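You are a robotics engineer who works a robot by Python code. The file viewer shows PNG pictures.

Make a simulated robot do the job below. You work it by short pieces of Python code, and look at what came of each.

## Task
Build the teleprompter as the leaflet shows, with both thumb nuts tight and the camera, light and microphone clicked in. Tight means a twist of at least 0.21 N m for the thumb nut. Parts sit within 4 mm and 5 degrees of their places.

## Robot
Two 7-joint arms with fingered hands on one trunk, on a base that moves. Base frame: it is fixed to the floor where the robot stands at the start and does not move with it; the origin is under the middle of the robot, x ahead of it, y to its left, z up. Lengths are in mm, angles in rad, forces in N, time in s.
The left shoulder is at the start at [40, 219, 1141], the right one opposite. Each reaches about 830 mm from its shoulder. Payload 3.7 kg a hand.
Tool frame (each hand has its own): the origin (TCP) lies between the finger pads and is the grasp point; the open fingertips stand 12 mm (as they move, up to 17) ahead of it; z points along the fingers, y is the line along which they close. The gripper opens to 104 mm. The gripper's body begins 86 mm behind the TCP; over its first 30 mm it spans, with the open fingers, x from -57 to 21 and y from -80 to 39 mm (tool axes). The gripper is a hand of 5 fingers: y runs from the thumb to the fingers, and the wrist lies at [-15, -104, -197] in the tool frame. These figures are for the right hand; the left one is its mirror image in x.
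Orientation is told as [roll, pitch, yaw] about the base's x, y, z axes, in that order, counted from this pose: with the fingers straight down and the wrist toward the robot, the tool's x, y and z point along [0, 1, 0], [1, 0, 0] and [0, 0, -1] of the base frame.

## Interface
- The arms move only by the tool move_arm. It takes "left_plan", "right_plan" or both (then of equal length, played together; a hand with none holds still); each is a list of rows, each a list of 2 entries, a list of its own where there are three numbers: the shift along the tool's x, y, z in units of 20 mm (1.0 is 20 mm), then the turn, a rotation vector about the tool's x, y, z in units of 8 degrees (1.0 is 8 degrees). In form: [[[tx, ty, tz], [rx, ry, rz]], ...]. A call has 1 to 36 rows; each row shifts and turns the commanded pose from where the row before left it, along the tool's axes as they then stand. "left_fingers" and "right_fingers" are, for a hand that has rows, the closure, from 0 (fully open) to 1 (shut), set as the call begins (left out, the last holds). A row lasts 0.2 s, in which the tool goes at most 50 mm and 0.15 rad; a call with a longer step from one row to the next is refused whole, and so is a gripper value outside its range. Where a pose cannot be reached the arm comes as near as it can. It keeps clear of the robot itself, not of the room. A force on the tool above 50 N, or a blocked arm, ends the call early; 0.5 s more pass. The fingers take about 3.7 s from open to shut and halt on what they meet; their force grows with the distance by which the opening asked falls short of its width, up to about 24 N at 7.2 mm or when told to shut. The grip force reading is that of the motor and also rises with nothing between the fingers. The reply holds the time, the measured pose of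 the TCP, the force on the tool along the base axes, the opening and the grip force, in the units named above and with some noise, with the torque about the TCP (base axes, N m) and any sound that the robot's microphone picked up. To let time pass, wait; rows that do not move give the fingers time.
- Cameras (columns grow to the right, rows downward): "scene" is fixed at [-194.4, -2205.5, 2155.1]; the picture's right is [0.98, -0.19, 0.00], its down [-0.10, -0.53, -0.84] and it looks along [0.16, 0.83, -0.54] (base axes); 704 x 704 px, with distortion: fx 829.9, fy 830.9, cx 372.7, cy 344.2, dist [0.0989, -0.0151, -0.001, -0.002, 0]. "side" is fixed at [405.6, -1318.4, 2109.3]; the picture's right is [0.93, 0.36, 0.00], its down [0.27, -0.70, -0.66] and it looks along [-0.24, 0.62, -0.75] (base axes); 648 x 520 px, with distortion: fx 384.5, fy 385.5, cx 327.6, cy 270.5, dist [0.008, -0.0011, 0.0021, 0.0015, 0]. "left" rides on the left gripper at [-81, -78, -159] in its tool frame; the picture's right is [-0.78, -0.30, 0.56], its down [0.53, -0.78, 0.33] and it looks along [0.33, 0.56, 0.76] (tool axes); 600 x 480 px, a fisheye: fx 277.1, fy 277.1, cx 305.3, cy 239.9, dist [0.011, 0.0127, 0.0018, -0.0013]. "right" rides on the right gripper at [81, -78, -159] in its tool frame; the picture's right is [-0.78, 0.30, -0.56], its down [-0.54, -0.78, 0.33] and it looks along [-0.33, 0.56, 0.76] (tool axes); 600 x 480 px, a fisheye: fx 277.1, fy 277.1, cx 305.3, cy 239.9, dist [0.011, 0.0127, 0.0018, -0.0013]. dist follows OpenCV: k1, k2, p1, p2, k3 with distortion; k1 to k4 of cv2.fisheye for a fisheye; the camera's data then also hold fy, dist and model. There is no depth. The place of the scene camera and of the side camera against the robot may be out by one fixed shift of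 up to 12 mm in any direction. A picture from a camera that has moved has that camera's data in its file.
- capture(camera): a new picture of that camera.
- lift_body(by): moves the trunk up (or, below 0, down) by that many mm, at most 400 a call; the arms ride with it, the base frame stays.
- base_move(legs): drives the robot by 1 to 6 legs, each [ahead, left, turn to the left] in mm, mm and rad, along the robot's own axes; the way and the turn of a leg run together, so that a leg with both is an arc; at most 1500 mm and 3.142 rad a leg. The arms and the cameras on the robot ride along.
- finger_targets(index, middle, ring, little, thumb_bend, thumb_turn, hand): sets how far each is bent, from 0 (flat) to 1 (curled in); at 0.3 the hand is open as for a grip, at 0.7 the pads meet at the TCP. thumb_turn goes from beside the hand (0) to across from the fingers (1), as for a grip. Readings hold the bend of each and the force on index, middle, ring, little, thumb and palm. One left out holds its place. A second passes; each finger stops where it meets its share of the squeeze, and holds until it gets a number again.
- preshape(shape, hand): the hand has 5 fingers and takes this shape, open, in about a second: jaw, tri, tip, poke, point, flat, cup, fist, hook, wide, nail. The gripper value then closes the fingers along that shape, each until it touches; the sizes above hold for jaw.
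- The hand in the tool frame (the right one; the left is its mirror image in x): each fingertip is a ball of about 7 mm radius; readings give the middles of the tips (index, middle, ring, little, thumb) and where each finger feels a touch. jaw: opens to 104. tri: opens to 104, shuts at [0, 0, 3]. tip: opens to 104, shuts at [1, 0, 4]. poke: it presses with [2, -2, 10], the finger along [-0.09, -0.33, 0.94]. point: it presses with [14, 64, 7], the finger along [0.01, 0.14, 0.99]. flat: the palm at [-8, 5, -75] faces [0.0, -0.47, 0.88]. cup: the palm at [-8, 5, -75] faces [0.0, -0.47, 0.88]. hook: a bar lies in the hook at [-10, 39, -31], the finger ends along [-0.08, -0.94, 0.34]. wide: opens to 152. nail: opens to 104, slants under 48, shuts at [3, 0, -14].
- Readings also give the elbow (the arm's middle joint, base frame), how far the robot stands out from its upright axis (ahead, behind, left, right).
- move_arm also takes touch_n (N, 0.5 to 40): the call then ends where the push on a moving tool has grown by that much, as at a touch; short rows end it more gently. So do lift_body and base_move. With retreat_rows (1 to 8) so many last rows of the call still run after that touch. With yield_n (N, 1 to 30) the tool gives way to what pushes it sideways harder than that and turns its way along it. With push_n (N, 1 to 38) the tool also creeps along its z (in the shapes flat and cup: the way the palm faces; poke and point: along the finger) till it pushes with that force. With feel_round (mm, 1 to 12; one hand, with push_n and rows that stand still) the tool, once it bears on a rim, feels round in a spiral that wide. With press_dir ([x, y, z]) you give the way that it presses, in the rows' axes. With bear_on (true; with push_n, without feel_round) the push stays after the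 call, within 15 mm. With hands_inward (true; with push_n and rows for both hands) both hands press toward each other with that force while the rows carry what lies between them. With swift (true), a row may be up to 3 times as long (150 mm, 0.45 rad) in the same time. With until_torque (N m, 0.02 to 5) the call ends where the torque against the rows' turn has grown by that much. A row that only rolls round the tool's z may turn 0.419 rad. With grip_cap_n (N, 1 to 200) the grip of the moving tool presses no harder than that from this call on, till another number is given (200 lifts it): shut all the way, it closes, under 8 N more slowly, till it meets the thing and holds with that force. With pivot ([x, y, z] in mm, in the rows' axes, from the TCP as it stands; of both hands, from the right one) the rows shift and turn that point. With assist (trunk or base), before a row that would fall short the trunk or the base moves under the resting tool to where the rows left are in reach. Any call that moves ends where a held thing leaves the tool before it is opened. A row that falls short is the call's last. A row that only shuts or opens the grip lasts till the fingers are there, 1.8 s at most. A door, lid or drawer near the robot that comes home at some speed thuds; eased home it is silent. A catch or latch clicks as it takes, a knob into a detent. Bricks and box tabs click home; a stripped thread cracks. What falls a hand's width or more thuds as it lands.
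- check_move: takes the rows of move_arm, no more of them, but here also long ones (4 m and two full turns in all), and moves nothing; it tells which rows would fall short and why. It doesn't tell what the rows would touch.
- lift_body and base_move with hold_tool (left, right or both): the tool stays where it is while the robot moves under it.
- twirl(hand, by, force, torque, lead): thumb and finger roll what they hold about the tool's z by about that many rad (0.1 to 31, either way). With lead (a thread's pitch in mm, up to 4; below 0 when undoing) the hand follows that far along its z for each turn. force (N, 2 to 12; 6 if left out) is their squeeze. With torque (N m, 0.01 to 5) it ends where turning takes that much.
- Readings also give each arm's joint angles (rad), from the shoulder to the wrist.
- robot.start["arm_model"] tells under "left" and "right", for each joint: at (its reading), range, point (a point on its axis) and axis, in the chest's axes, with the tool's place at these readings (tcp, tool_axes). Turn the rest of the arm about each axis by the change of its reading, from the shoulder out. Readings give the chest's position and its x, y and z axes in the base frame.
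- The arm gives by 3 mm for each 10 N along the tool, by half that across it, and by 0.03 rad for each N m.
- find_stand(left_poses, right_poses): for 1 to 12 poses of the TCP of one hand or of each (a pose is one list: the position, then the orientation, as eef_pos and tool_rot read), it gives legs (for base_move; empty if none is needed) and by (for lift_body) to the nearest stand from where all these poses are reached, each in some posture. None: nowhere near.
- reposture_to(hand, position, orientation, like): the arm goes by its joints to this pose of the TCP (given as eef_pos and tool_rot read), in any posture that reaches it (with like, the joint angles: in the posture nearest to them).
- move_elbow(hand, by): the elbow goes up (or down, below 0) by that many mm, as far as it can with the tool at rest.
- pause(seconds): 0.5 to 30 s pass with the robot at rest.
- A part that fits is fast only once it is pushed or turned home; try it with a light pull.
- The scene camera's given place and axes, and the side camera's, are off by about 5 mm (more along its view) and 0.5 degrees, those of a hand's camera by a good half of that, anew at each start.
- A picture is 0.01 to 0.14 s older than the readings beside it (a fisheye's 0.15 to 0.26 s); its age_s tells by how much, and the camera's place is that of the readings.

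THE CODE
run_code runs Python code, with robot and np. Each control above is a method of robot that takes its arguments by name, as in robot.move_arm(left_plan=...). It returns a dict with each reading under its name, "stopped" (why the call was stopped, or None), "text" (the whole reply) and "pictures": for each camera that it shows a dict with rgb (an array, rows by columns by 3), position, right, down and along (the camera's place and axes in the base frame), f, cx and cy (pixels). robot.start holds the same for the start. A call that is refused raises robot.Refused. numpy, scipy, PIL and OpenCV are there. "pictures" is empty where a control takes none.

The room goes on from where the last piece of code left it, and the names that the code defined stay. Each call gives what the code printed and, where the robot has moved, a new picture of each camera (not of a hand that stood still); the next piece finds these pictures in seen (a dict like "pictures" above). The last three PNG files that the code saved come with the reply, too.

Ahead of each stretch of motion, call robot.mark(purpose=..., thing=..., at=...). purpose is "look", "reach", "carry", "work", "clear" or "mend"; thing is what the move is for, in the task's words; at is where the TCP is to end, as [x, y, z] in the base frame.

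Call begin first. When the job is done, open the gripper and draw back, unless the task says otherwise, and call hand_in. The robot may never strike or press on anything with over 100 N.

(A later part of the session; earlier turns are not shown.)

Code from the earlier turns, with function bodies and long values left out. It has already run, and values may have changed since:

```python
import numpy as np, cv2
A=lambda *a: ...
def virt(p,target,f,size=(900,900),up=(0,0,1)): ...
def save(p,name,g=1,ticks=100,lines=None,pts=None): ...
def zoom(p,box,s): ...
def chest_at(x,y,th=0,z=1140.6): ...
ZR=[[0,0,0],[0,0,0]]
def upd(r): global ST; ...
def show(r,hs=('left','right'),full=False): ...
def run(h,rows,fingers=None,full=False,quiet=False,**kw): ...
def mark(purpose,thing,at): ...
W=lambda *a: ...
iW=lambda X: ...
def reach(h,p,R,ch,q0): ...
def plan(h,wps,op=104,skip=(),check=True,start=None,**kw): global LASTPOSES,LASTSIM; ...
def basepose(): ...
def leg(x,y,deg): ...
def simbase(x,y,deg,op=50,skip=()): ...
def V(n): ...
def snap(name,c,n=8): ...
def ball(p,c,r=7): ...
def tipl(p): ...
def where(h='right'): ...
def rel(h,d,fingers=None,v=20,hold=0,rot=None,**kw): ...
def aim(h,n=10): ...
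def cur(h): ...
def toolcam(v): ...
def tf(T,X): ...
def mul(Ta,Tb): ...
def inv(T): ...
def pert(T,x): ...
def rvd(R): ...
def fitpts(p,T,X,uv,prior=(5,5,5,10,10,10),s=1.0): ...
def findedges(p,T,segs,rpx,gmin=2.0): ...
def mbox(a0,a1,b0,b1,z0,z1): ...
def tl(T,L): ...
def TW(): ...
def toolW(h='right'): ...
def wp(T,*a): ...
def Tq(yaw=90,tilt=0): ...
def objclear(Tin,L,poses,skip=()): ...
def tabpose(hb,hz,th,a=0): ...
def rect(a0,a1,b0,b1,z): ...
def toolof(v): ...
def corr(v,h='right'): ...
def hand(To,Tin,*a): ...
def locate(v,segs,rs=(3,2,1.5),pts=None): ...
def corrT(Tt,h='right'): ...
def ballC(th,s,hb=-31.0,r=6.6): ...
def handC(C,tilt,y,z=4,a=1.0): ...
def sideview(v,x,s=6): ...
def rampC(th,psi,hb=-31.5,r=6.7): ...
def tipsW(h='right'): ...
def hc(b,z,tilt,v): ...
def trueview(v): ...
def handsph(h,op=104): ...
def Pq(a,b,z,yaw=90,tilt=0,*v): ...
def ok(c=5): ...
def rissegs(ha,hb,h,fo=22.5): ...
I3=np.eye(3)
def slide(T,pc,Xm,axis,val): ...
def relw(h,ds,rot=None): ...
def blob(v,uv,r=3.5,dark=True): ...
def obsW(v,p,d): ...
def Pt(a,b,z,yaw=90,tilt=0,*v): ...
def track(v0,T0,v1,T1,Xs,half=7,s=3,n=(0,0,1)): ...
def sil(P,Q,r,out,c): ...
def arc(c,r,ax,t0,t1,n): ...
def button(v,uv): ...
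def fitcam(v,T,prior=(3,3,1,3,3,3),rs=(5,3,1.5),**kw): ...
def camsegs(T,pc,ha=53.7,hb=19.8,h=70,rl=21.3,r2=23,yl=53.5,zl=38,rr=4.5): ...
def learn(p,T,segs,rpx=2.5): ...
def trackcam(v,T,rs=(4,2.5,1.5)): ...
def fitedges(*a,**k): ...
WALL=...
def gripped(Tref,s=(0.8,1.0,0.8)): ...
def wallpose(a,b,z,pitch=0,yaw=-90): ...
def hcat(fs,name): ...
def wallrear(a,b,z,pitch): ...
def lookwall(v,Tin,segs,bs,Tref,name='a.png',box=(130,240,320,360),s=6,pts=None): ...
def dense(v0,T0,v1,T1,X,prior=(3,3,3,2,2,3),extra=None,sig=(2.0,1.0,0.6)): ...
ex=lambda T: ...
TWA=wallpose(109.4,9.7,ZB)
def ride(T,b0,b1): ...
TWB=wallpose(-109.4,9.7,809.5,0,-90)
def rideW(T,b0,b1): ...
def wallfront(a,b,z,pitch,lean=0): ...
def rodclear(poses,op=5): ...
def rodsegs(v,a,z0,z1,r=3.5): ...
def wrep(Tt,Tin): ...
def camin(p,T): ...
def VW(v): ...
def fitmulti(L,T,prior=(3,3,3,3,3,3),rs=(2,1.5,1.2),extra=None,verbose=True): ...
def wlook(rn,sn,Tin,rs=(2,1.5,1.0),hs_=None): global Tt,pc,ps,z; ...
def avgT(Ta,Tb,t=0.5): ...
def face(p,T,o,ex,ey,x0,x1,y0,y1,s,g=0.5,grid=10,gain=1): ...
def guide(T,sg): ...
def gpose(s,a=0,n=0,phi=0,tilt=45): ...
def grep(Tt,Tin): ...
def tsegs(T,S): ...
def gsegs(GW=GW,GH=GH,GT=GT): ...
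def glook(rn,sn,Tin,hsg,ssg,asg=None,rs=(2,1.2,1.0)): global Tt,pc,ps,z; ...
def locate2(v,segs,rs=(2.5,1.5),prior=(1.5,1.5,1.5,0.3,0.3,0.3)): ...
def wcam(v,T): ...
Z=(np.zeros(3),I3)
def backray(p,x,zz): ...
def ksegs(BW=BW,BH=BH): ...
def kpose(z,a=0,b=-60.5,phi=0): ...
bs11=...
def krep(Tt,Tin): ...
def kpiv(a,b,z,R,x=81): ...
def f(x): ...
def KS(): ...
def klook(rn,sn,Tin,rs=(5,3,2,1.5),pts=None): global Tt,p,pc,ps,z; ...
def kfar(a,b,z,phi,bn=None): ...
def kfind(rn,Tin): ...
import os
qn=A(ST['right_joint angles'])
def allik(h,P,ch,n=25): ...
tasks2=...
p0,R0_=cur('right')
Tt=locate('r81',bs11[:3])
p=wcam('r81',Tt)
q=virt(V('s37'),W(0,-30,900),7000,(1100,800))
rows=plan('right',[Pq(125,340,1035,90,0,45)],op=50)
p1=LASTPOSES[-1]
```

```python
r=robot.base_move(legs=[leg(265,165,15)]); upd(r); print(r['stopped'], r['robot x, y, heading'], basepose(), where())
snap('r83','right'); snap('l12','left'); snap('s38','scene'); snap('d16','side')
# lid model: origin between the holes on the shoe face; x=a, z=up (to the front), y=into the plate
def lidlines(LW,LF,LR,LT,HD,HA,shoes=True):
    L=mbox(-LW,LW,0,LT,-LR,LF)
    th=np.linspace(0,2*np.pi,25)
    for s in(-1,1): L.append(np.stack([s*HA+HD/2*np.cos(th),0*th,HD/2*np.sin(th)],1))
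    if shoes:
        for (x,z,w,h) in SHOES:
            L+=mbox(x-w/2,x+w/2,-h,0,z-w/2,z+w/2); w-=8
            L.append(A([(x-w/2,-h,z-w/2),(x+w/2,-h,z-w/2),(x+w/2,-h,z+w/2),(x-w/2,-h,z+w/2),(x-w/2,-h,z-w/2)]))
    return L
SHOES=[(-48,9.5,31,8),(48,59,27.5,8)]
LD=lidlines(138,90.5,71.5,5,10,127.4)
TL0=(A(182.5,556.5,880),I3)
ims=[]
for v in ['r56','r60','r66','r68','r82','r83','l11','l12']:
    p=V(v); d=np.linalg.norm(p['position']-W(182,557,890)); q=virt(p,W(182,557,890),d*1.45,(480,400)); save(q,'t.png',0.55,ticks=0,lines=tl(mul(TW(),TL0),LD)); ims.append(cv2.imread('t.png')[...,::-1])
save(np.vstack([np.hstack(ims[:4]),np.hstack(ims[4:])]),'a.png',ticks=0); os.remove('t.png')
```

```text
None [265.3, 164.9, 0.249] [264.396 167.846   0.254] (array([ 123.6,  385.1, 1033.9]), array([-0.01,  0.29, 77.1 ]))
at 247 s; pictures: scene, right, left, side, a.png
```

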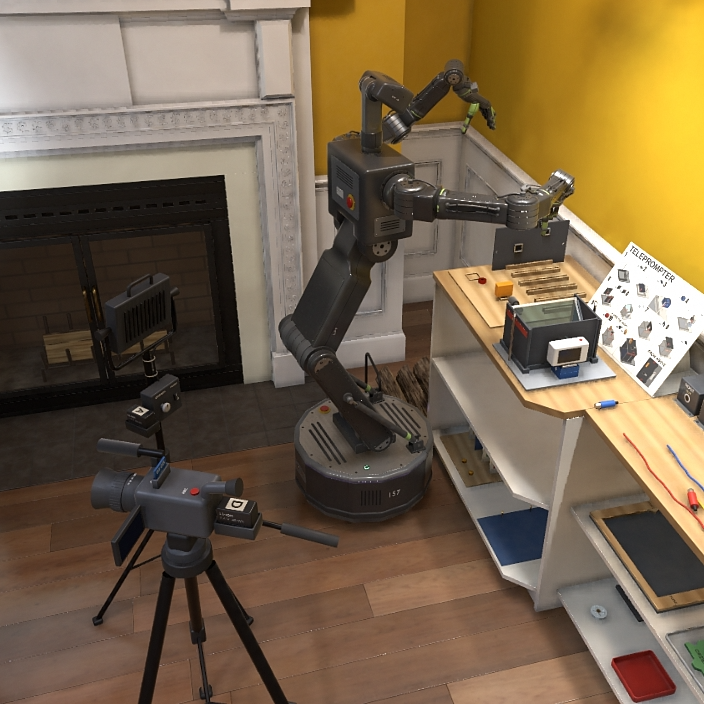

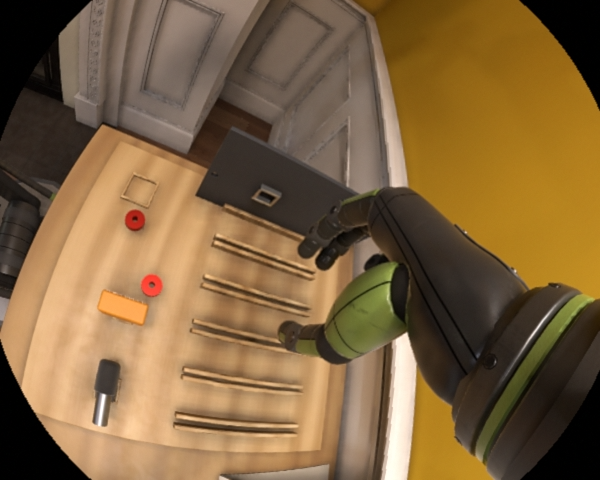

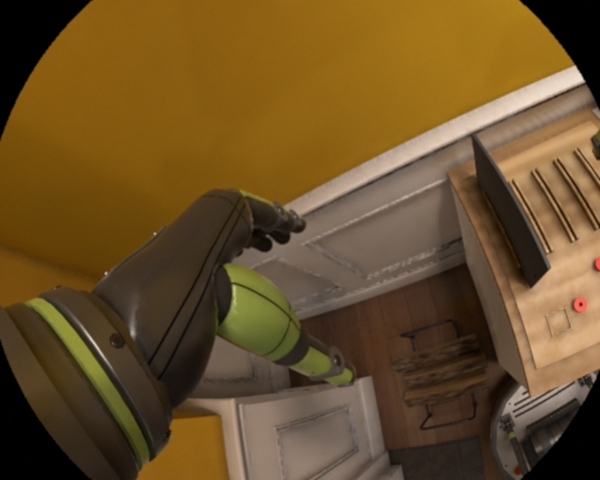

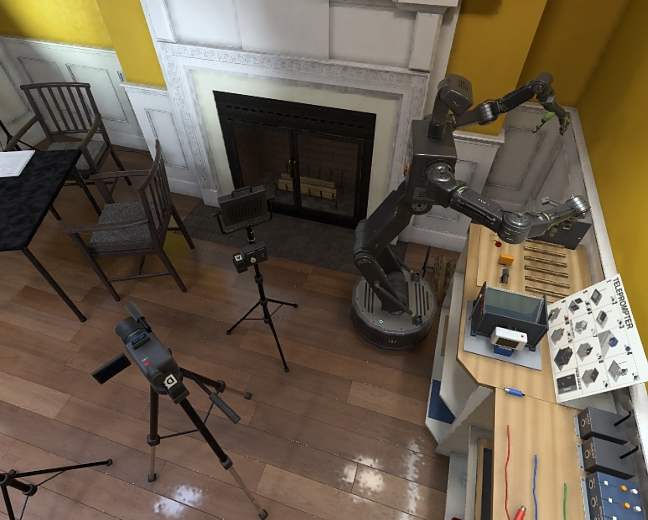

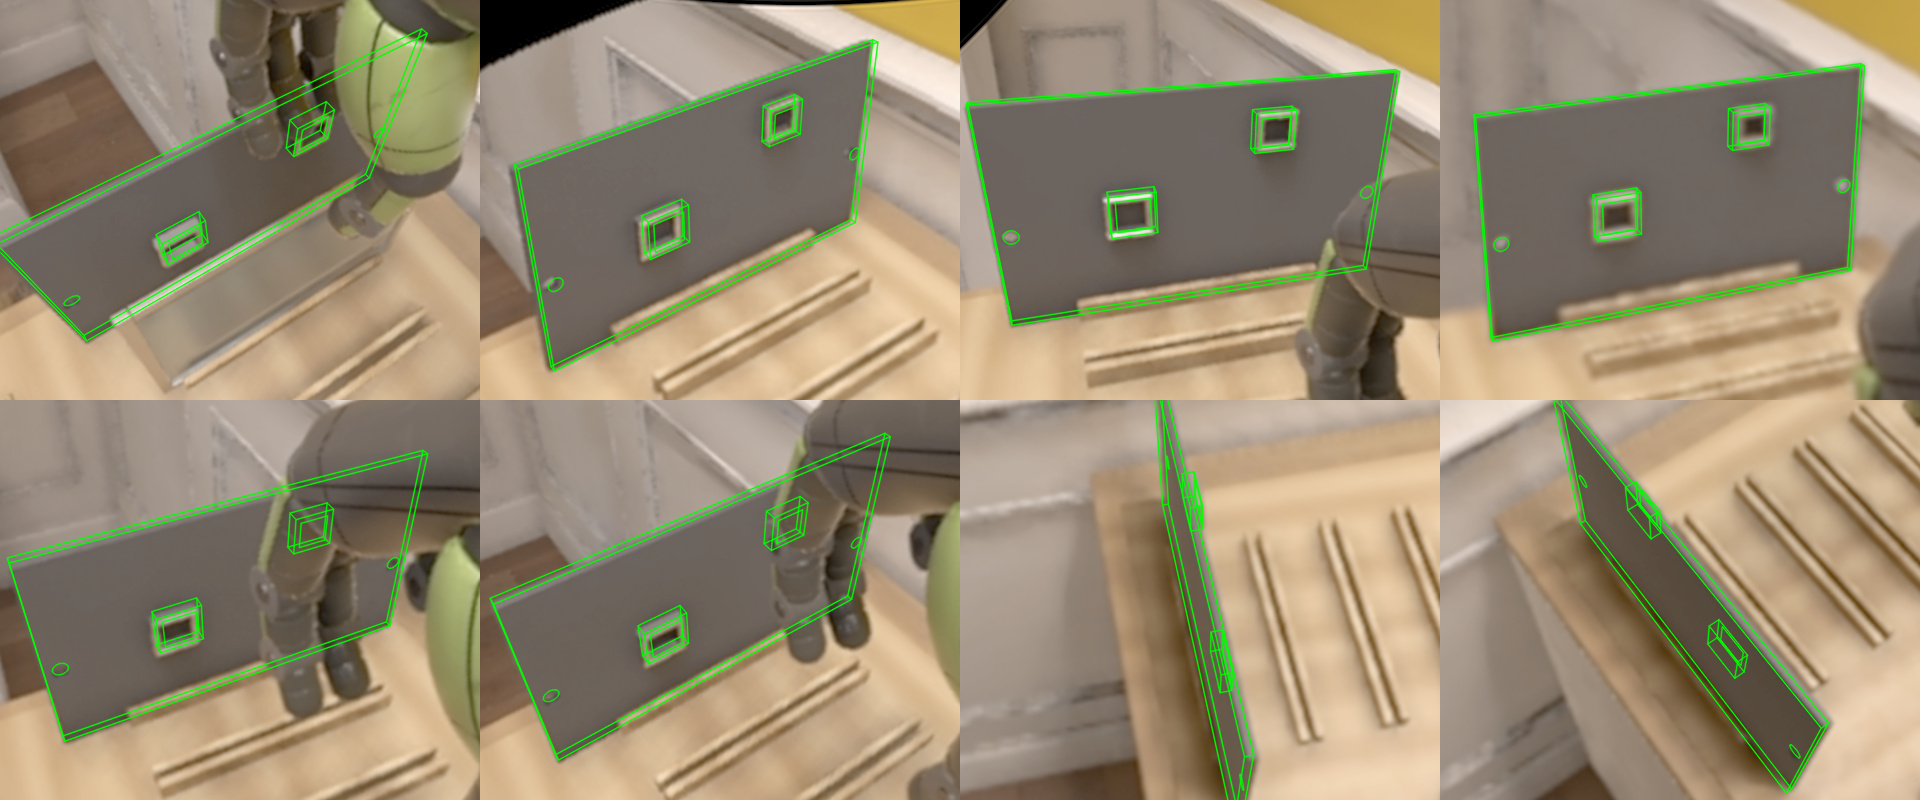

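```python
rows=plan('right',[Pq(172,530,1018,89,0,40),Pq(182,558,995,90,0,20)],op=45)
if ok(10):
    r=run('right',rows+[ZR,ZR],None)
    snap('r84','right')
    p=VW('r84')
    save(np.vstack([face(p,TL0,(0,0,0),(1,0,0),(0,0,1),-150,150,-80,110,5,g=0.5,grid=10,gain=1.6)]),'a.png',ticks=0)
    save(zoom(p,(100,130,460,400),4),'b.png',0.5,lines=tl(TL0,LD))
```

```text
right rows 8 clear (24.1, 'lid', 40, 7) ikerr 0.0 margin 0.53 q [ 1.43  0.13 -1.32  0.57  1.85 -1.22 -1.06]
check: every row is in reach
t 249.8 stopped: None
  right pos [888.2 292.  994.3] rot [ 0.002 -0.002  1.631] F [0.1 0.8 0.4] T [0.01 0.01 0.  ] open 44.8 grip 0.1 ff [0.  0.  0.1 0.  0.  0.1]
     q [ 1.494  0.152 -1.546  0.593  2.077 -1.155 -1.073] margin 0.55 chest [ 267.8  165.9 1236. ]
  > left_mean force: [-0.03, -0.03, -0.36]
  > right_mean force: [-0.26, 0.1, -0.19]
  > right joints allow a turn about the tool's z of: [2.443, 0.0]
at 250 s; pictures: scene, right, side, a.png, b.png
```

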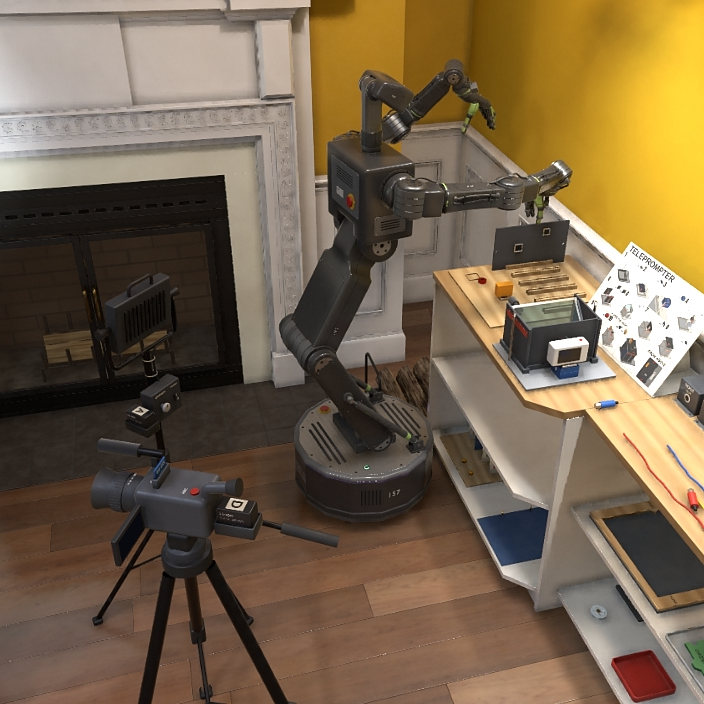

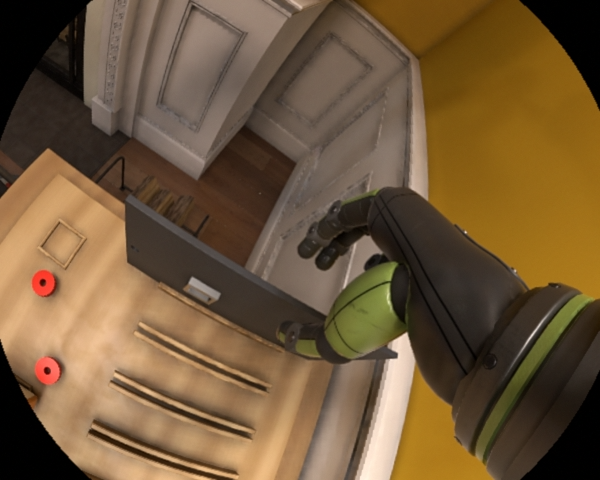

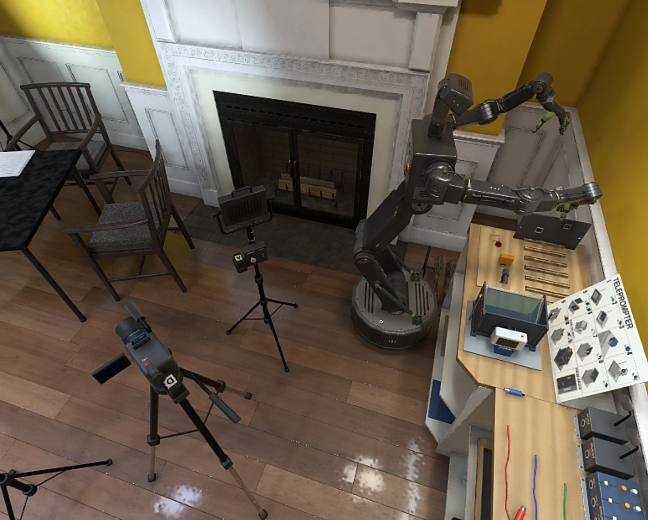

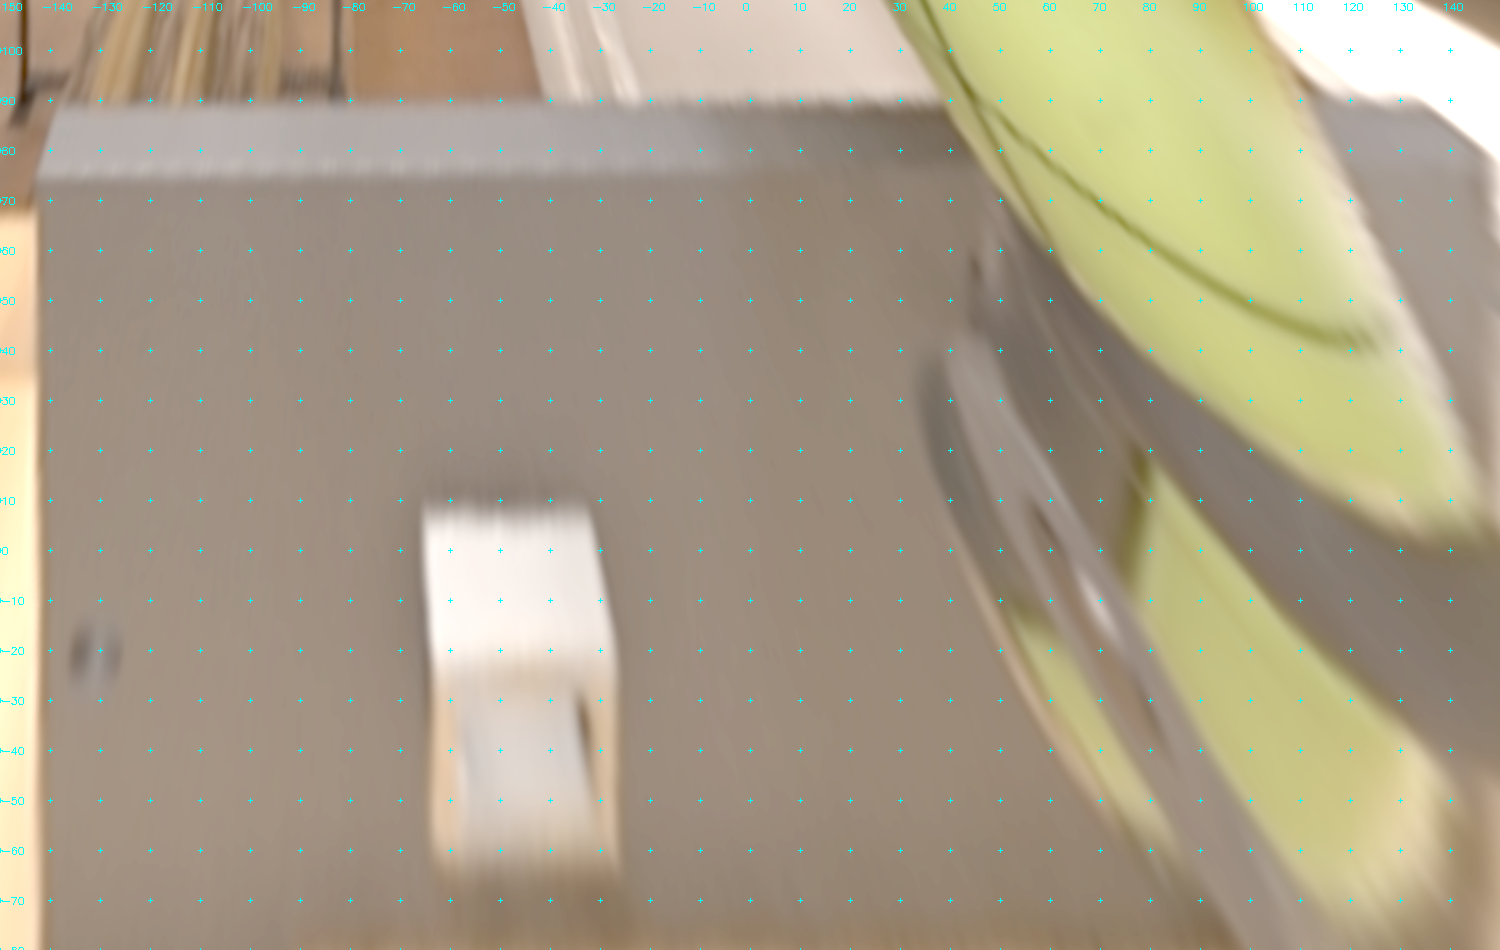

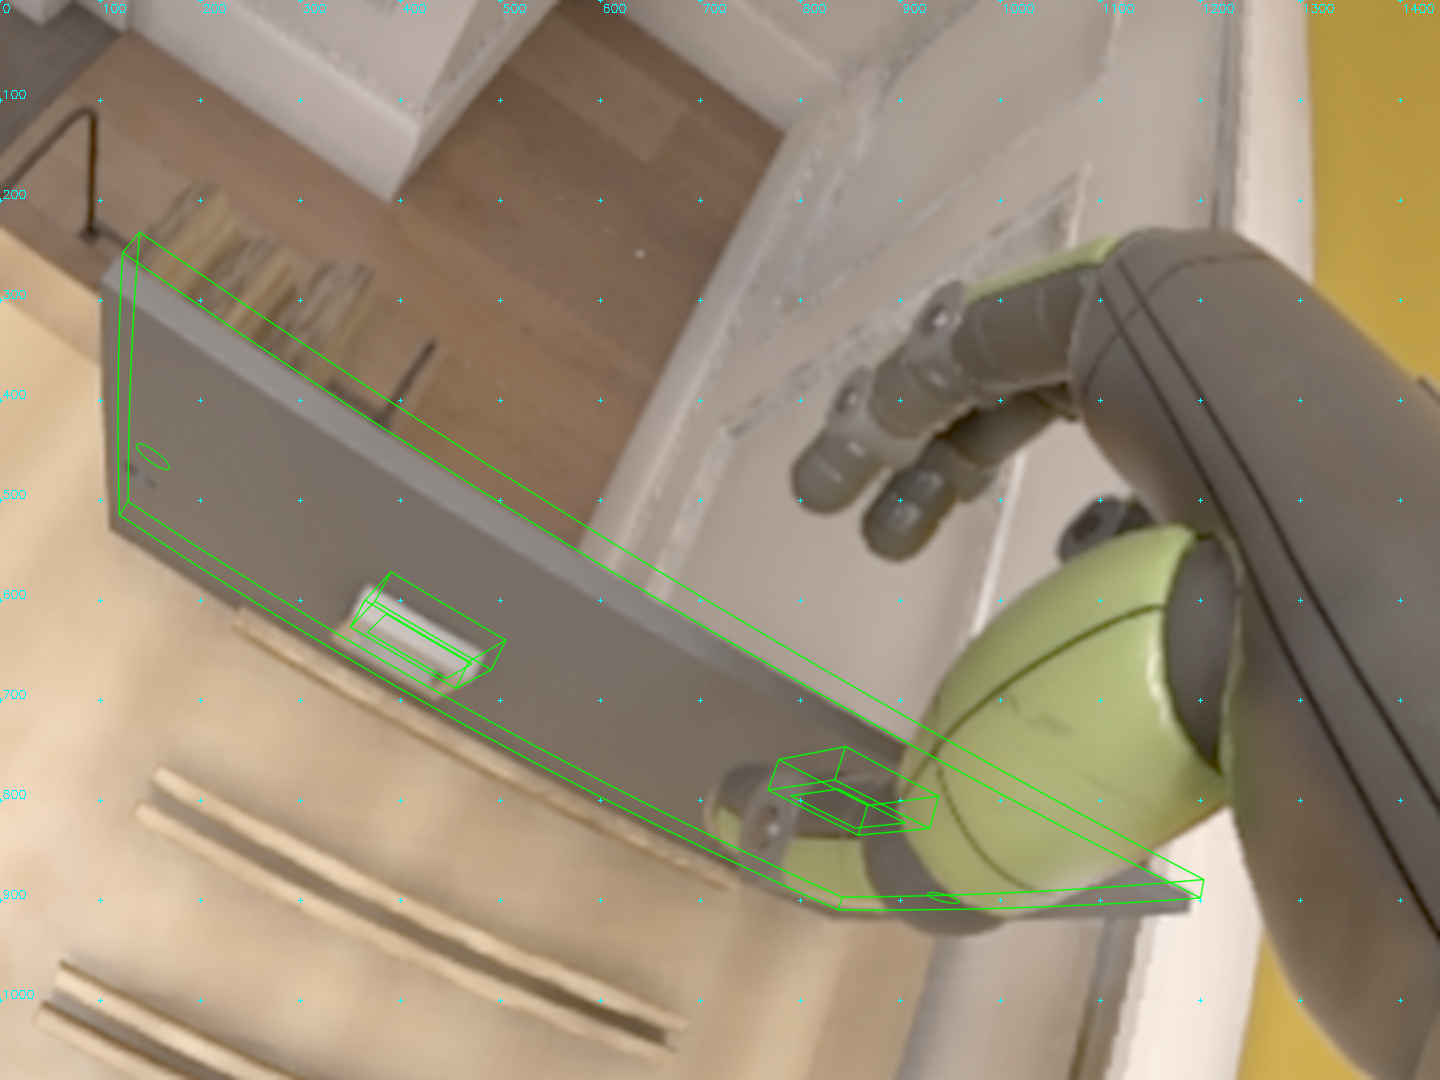

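```python
LW,LF,LR,LT=137.4,90.7,71.5,5
LD=lidlines(LW,LF,LR,LT,10,127.4)
p=VW('r84')
T=fitpts(p,TL0,A([(-LW,0,LF),(-LW,0,-LR),(LW,0,LF),(LW,0,-LR)]),A([(124.4,200.4),(127.4,261.1),(396.6,356.6),(307.9,359.4)]),prior=(6,6,3,1,1,1))
print(T[0],rvd(T[1]))
ls84=[((-LW,0,-65),(-LW,0,78)),((-LW+3,0,LF),(-15,0,LF)),((-75,LT,LF),(20,LT,LF)),((-LW+3,0,-LR),(-98,0,-LR)),((LW,0,35),(LW,0,86)),((120,LT,LF),(LW-2,LT,LF)),((LW,0.8,LF),(LW,LT-0.8,LF))]
TL1=fitedges(p,T,ls84,prior=(3,3,3,1,1,1),rs=(2,1.5,1.2)); print(TL1[0],rvd(TL1[1]))
save(zoom(p,(100,170,420,380),4),'b.png',0.5,lines=tl(TL1,LD))
full=[((-LW,0,-65),(-LW,0,85)),((-LW+3,LT,LF),(LW-10,LT,LF)),((-LW+3,0,-LR),(-98,0,-LR)),((LW,0,20),(LW,0,86))]
ims=[]
for v,ex in [('r66',[]),('r60',[((105,0,-LR),(LW-2,0,-LR)),((LW,0,-65),(LW,0,20))])]:
    p=VW(v); sg=full+ex
    if v=='r60': sg=[((-LW,LT,-65),(-LW,LT,85))]+sg[1:]
    T=fitedges(p,TL1,sg,prior=(4,4,4,0.7,0.7,0.7),rs=(4,3,2,1.5)); print(v,T[0],rvd(T[1])); globals()['TLv'+v]=T
    ims.append(face(p,T,(0,0,0),(1,0,0),(0,0,1),-145,145,-78,100,5,g=0.5,grid=10,gain=1.3))
save(ims[0],'a.png',ticks=0); save(ims[1],'c.png',ticks=0)
```

```text
dx [-0.79 -4.18 -2.12  0.41 -0.31  0.36] res [ 0.1 -0.6  0.2  0.9  0.4  0.6 -0.5 -0.9]
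[181.708 552.322 877.877] [ 0.408 -0.313  0.355]
edgefit dx [ 0.72 -1.17  4.    0.18  0.62  0.28] sd [0.38 0.24 0.98 0.18 0.36 0.16] n 57 rms 0.34 per seg [-0.0, -0.2, 0.4, -0.1, 0.1, -0.6]
[182.409 551.131 881.873] [0.582 0.309 0.638]
edgefit dx [-0.61  3.94 -3.07  1.55 -0.67  0.11] sd [0.28 0.6  0.42 0.56 0.2  0.54] n 50 rms 0.35 per seg [0.0, -0.0, 0.3, -0.1]
r66 [181.743 555.1   878.845] [ 2.134 -0.352  0.741]
edgefit dx [-4.64  4.67  0.26 -0.14 -0.34 -0.29] sd [0.72 1.2  1.   0.31 0.21 0.27] n 40 rms 0.12 per seg [0.0, -0.0, 0.0, 0.0, 0.1, -0.0]
r60 [177.724 555.744 882.203] [ 0.445 -0.033  0.345]
at 250 s; pictures: b.png, a.png, c.png
```

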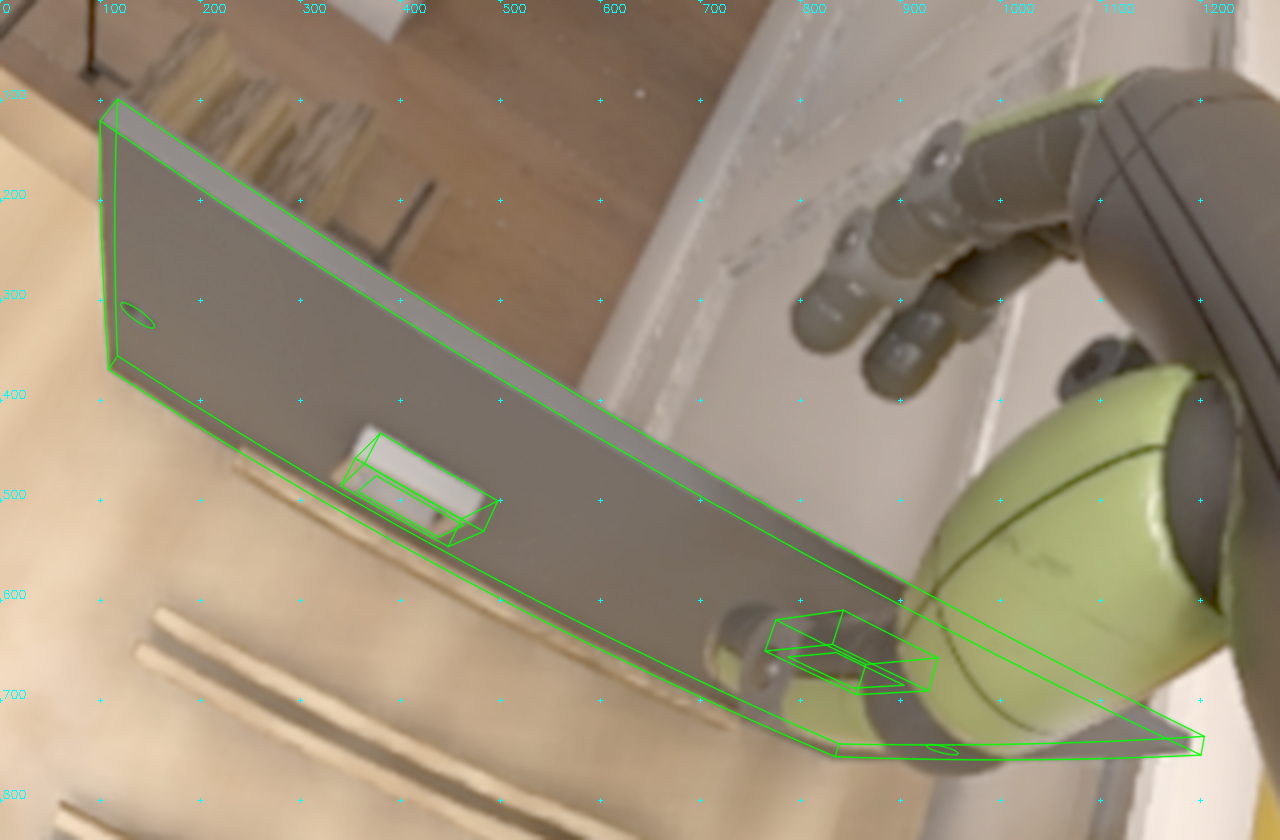

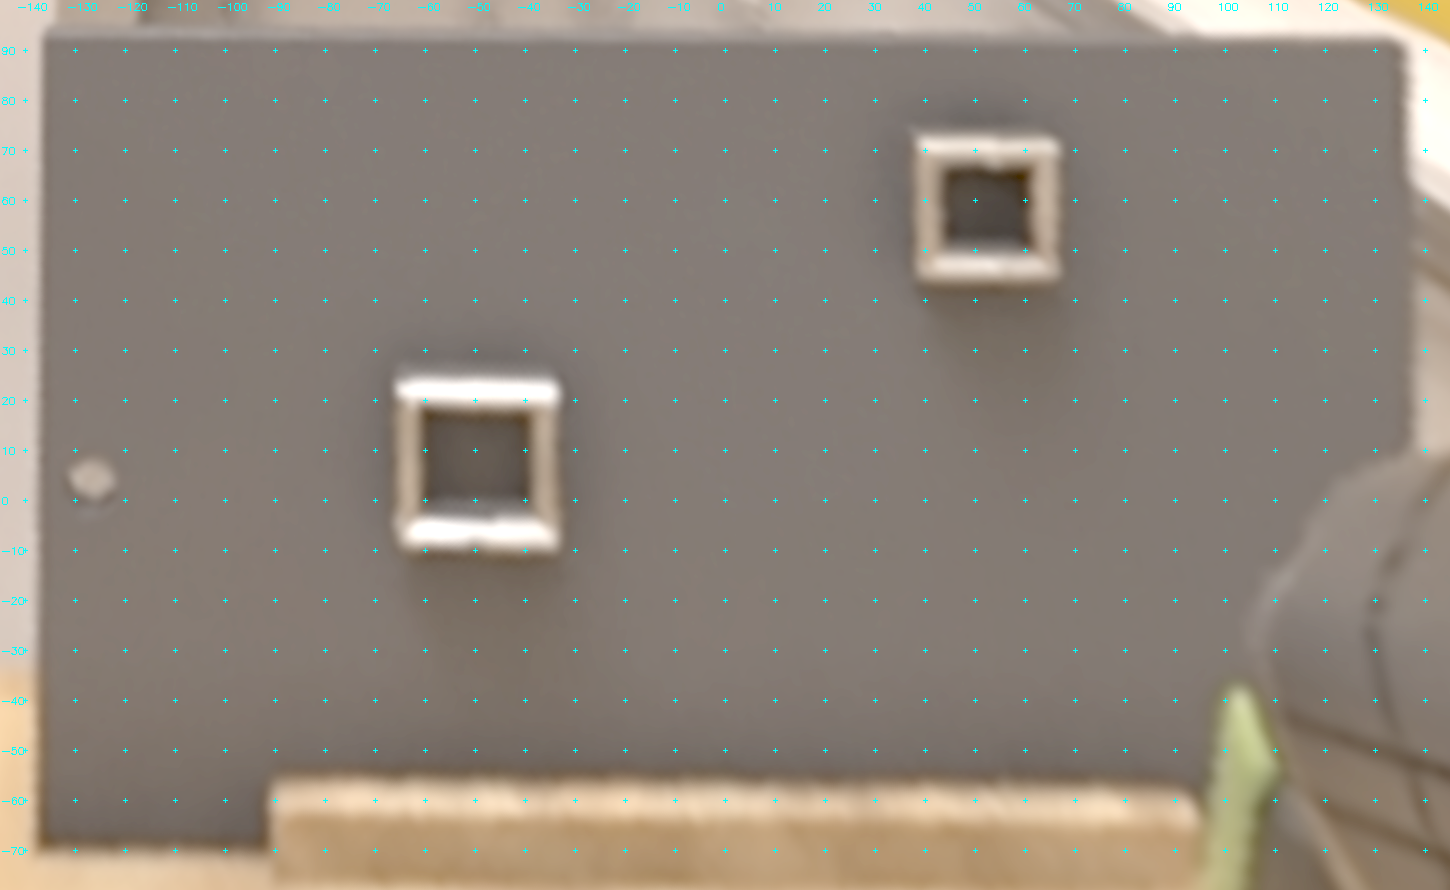

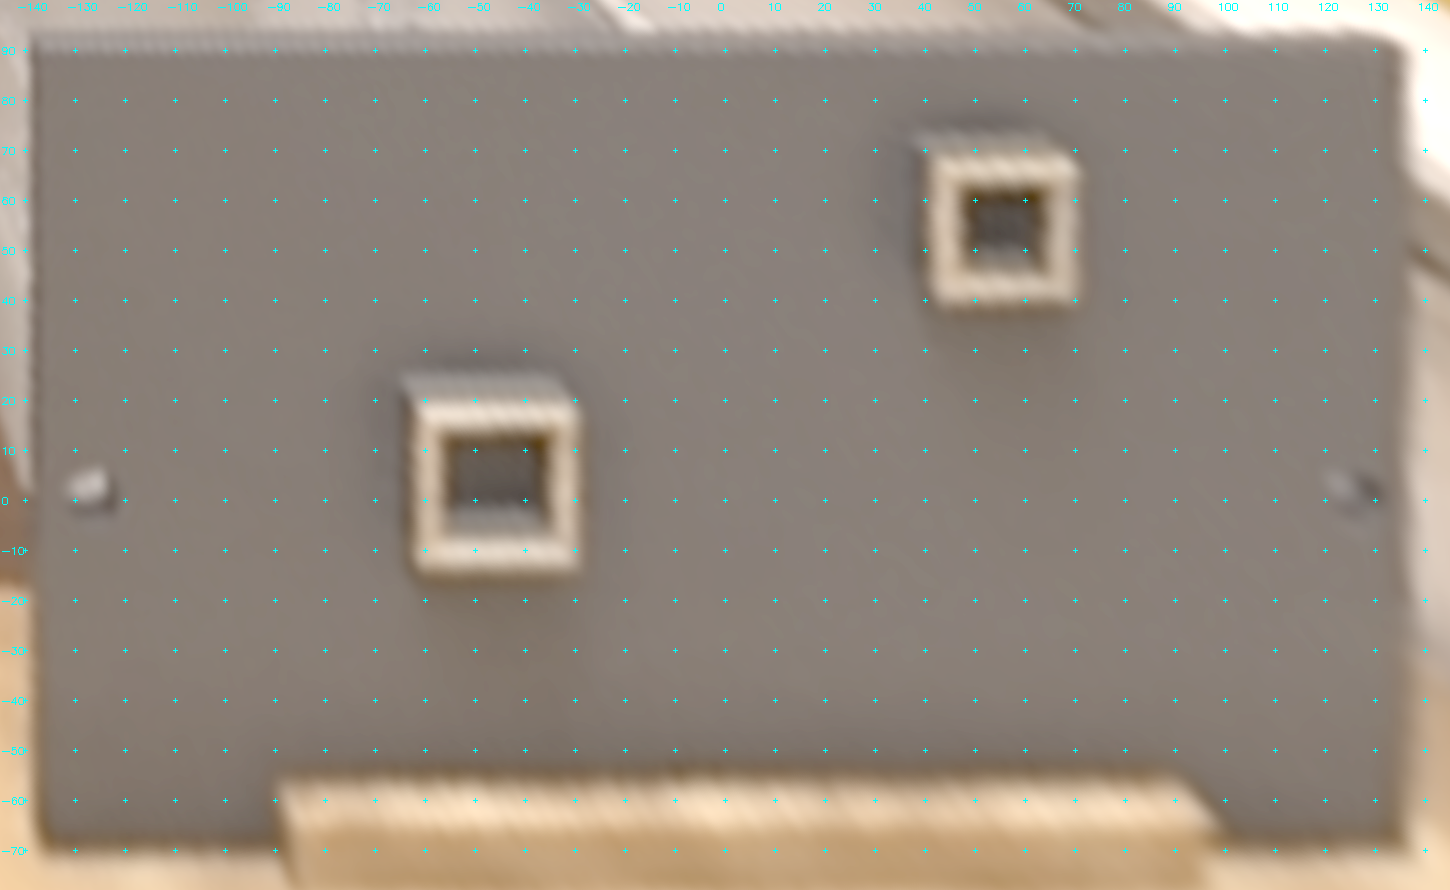

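```python
LW,LF,LR,LT=138,89,72.8,5
SHOES=[(-49,8.3,31.5,8),(51,58,28,8)]
LD=lidlines(LW,LF,LR,LT,10.6,127.4)
rows=plan('right',[Pq(182.3,554.4,975,90.5,0,12),Pq(182.3,554.2,949.5,90.5,0,10)],op=35,skip=('lid',))
r=run('right',rows,0.72,touch_n=4,quiet=True)
if r['stopped'] is None:
    r=run('right',[ZR]*7,1.0,grip_cap_n=16)
    snap('r85','right')
    p=VW('r85'); save(zoom(p,(60,130,420,400),4),'b.png',0.5,lines=tl(mul(TL1,(A(0,0,1.5),I3)),LD))
    print(r['right_fingertips'])
else: show(r)
```

```text
right rows 7 clear (128.1, 'wall', 60, 2) ikerr 0.0 margin 0.43 q [ 1.36  0.09 -1.28  0.47  1.82 -1.19 -1.16]
check: every row is in reach
t 255.6 stopped: None
  right pos [888.  290.5 949.1] rot [-0.003 -0.001  1.633] F [-0.8  0.3 -0.3] T [ 0.04  0.01 -0.03] open 0.4 grip 15.7 ff [ 8.8  6.   0.1  0.  14.5  0. ]
     q [ 1.412  0.129 -1.525  0.541  2.049 -1.114 -1.14 ] margin 0.51 chest [ 267.8  166.1 1236. ]
  > left_mean force: [0.0, -0.16, -0.04]
  > right_mean force: [-0.15, 0.0, 0.09]
  > right_touch: [[7.8, 1.0, 5.2], [-7.7, 0.8, 2.8], -, -, [0.5, -5.2, 2.8]]
  > right joints allow a turn about the tool's z of: [2.443, 0.0]
[[7.5, 6.2, 4.4], [-7.8, 6.1, 3.2], [-24.3, -6.5, -65.0], [-36.8, -5.8, -70.2], [-0.4, -10.1, 2.5]]
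at 256 s; pictures: scene, right, side, b.png
```

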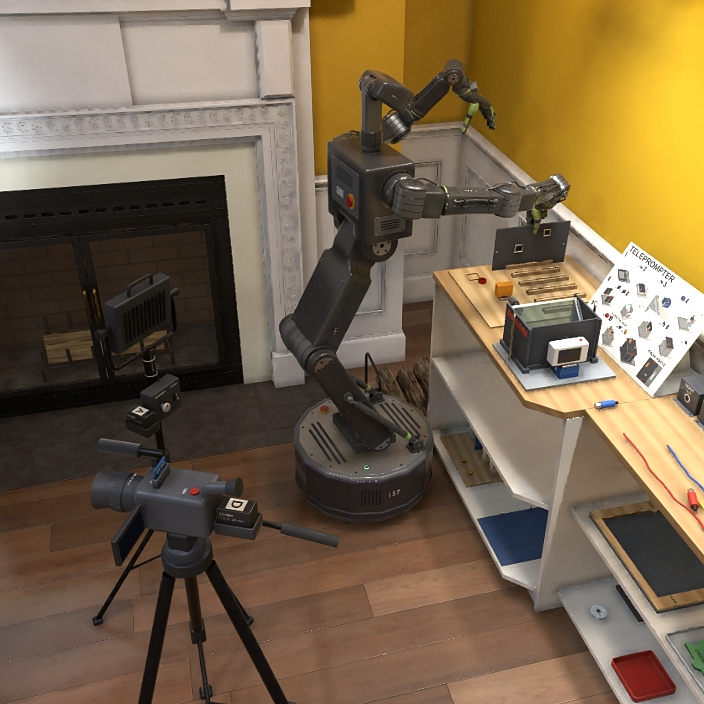

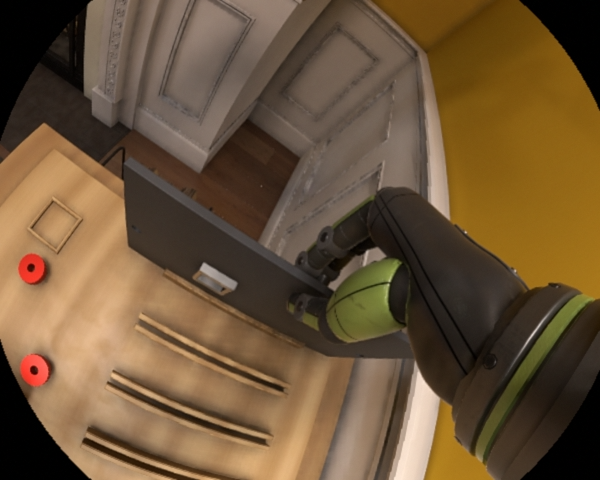

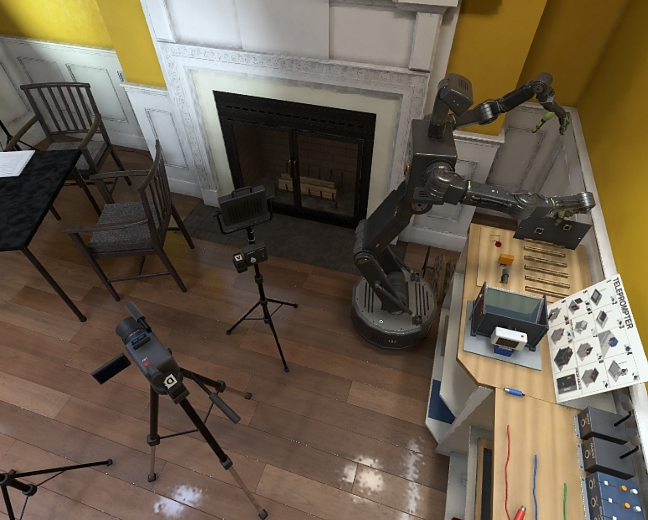

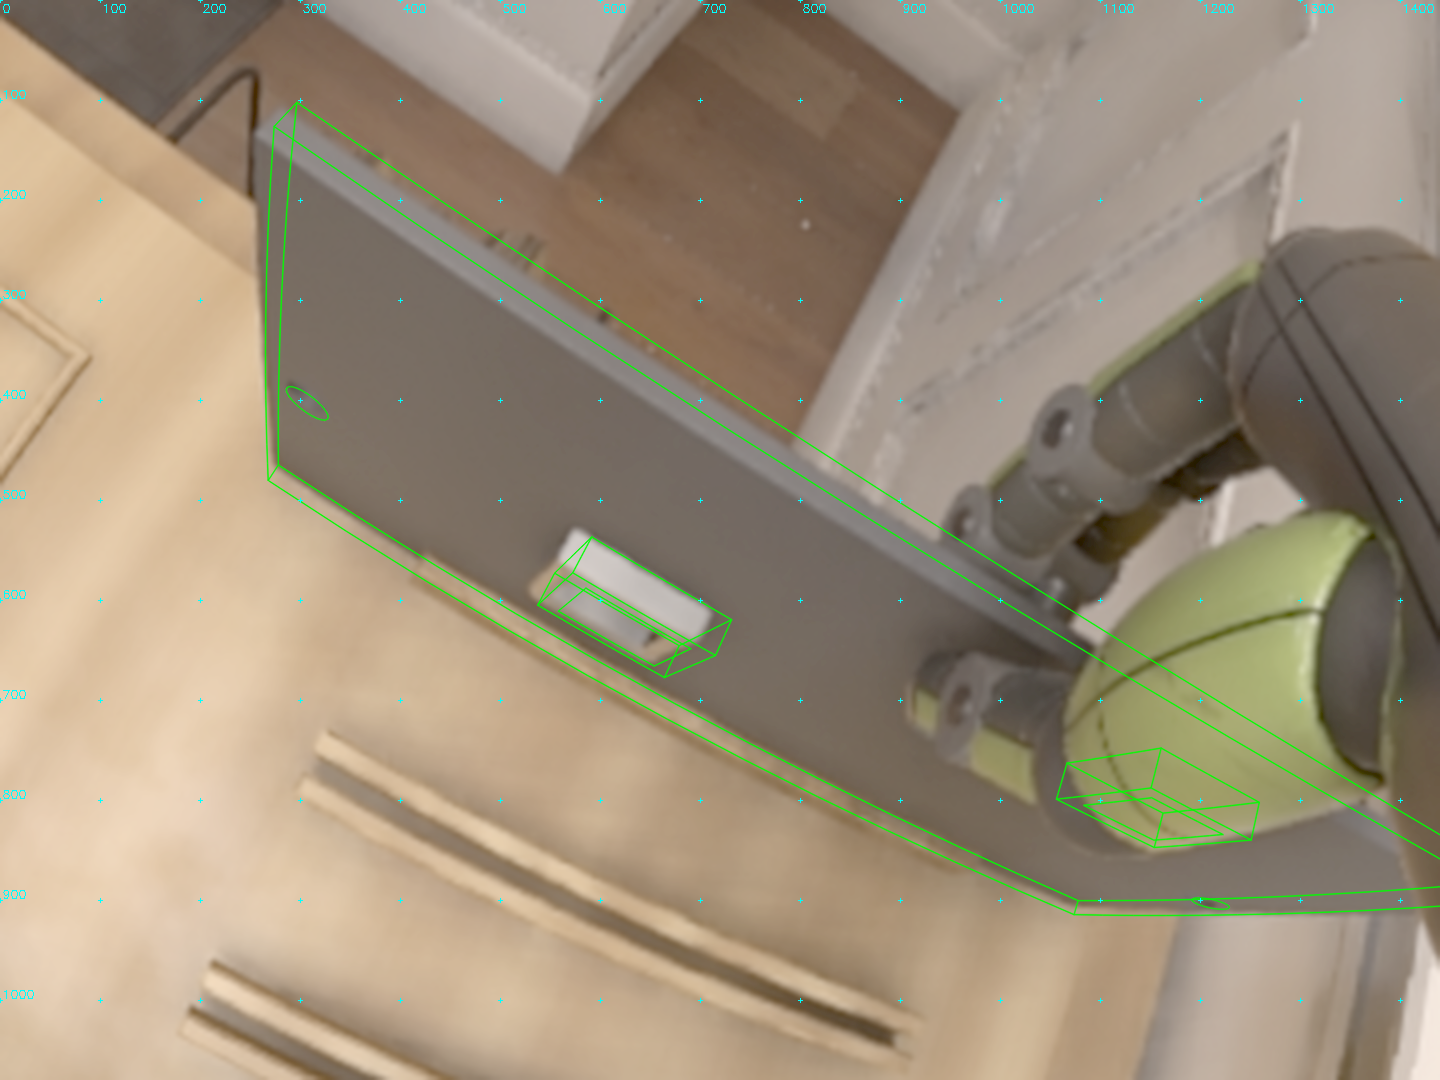

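```python
def LS(): return [((-LW,0,-65),(-LW,0,80)),((-LW+3,0,LF),(-15,0,LF)),((-LW+3,LT,LF),(-15,LT,LF)),((-LW+3,0,-LR),(70,0,-LR)),((LW,0,-65),(LW,0,55)),((100,0,-LR),(LW-3,0,-LR))]
pc=toolcam('r85'); T=mul(inv(toolW('right')),mul(TL1,(A(-1.5,-1.5,0),I3)))
sg=LS(); sg[3]=((-LW+3,0,-LR),(-98,0,-LR))
TL2=fitedges(pc,T,sg,prior=(3,3,3,1,1,1),rs=(3,2,1.5,1.2)); print(inv(TL2)[0], mul(toolW('right'),TL2)[0])
mark('carry','lid',W(0,66,978))
r=rel('right',(0,0,50),v=14,hold=3)
snap('r86','right'); pc=toolcam('r86')
TL3=fitedges(pc,TL2,LS(),prior=(5,8,3,5,5,5),rs=(5,3,2,1.5),extra=gripped(TL2)); print(inv(TL3)[0], rvd(TL2[1].T@TL3[1]))
save(zoom(pc,(60,130,420,400),4),'b.png',0.5,lines=tl(TL3,LD))
```

```text
edgefit dx [ 3.66 -2.59  7.15  1.67  3.76  1.74] sd [0.34 0.27 0.82 0.16 0.22 0.11] n 87 rms 0.32 per seg [-0.0, -0.1, 0.1, -0.3, -0.0, 0.6]
[-6.22   9.985 59.755] [184.651 546.989 888.97 ]
t 257.5 stopped: None
  right pos [ 888.1  290.1 1000.6] rot [-0.003  0.001  1.633] F [-0.3  0.2 -1.5] T [ 0.03 -0.01  0.01] open 0.4 grip 15.6 ff [ 7.7  6.5  0.   0.  14.2  0. ]
     q [ 1.506  0.166 -1.56   0.62   2.084 -1.152 -1.061] margin 0.57 chest [ 268.3  166.1 1236. ]
  > left_mean force: [-0.07, 0.57, -0.01]
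  > right_mean force: [-0.36, -0.03, -2.65]
  > right_touch: [[8.4, 0.3, 4.0], [-9.2, 1.5, 3.1], -, -, [1.2, -5.4, 3.1]]
  > right joints allow a turn about the tool's z of: [2.618, 0.0]
edgefit dx [ 1.54 -2.41  0.51 -2.56 -3.56 -0.63] sd [0.25 0.17 0.54 0.08 0.21 0.1 ] n 108 rms 0.51 per seg [-0.1, -0.2, 0.3, -0.1, 0.8, -0.8]
[-4.163  9.659 60.112] [-2.563 -3.564 -0.628]
at 258 s; pictures: scene, right, side, b.png
```

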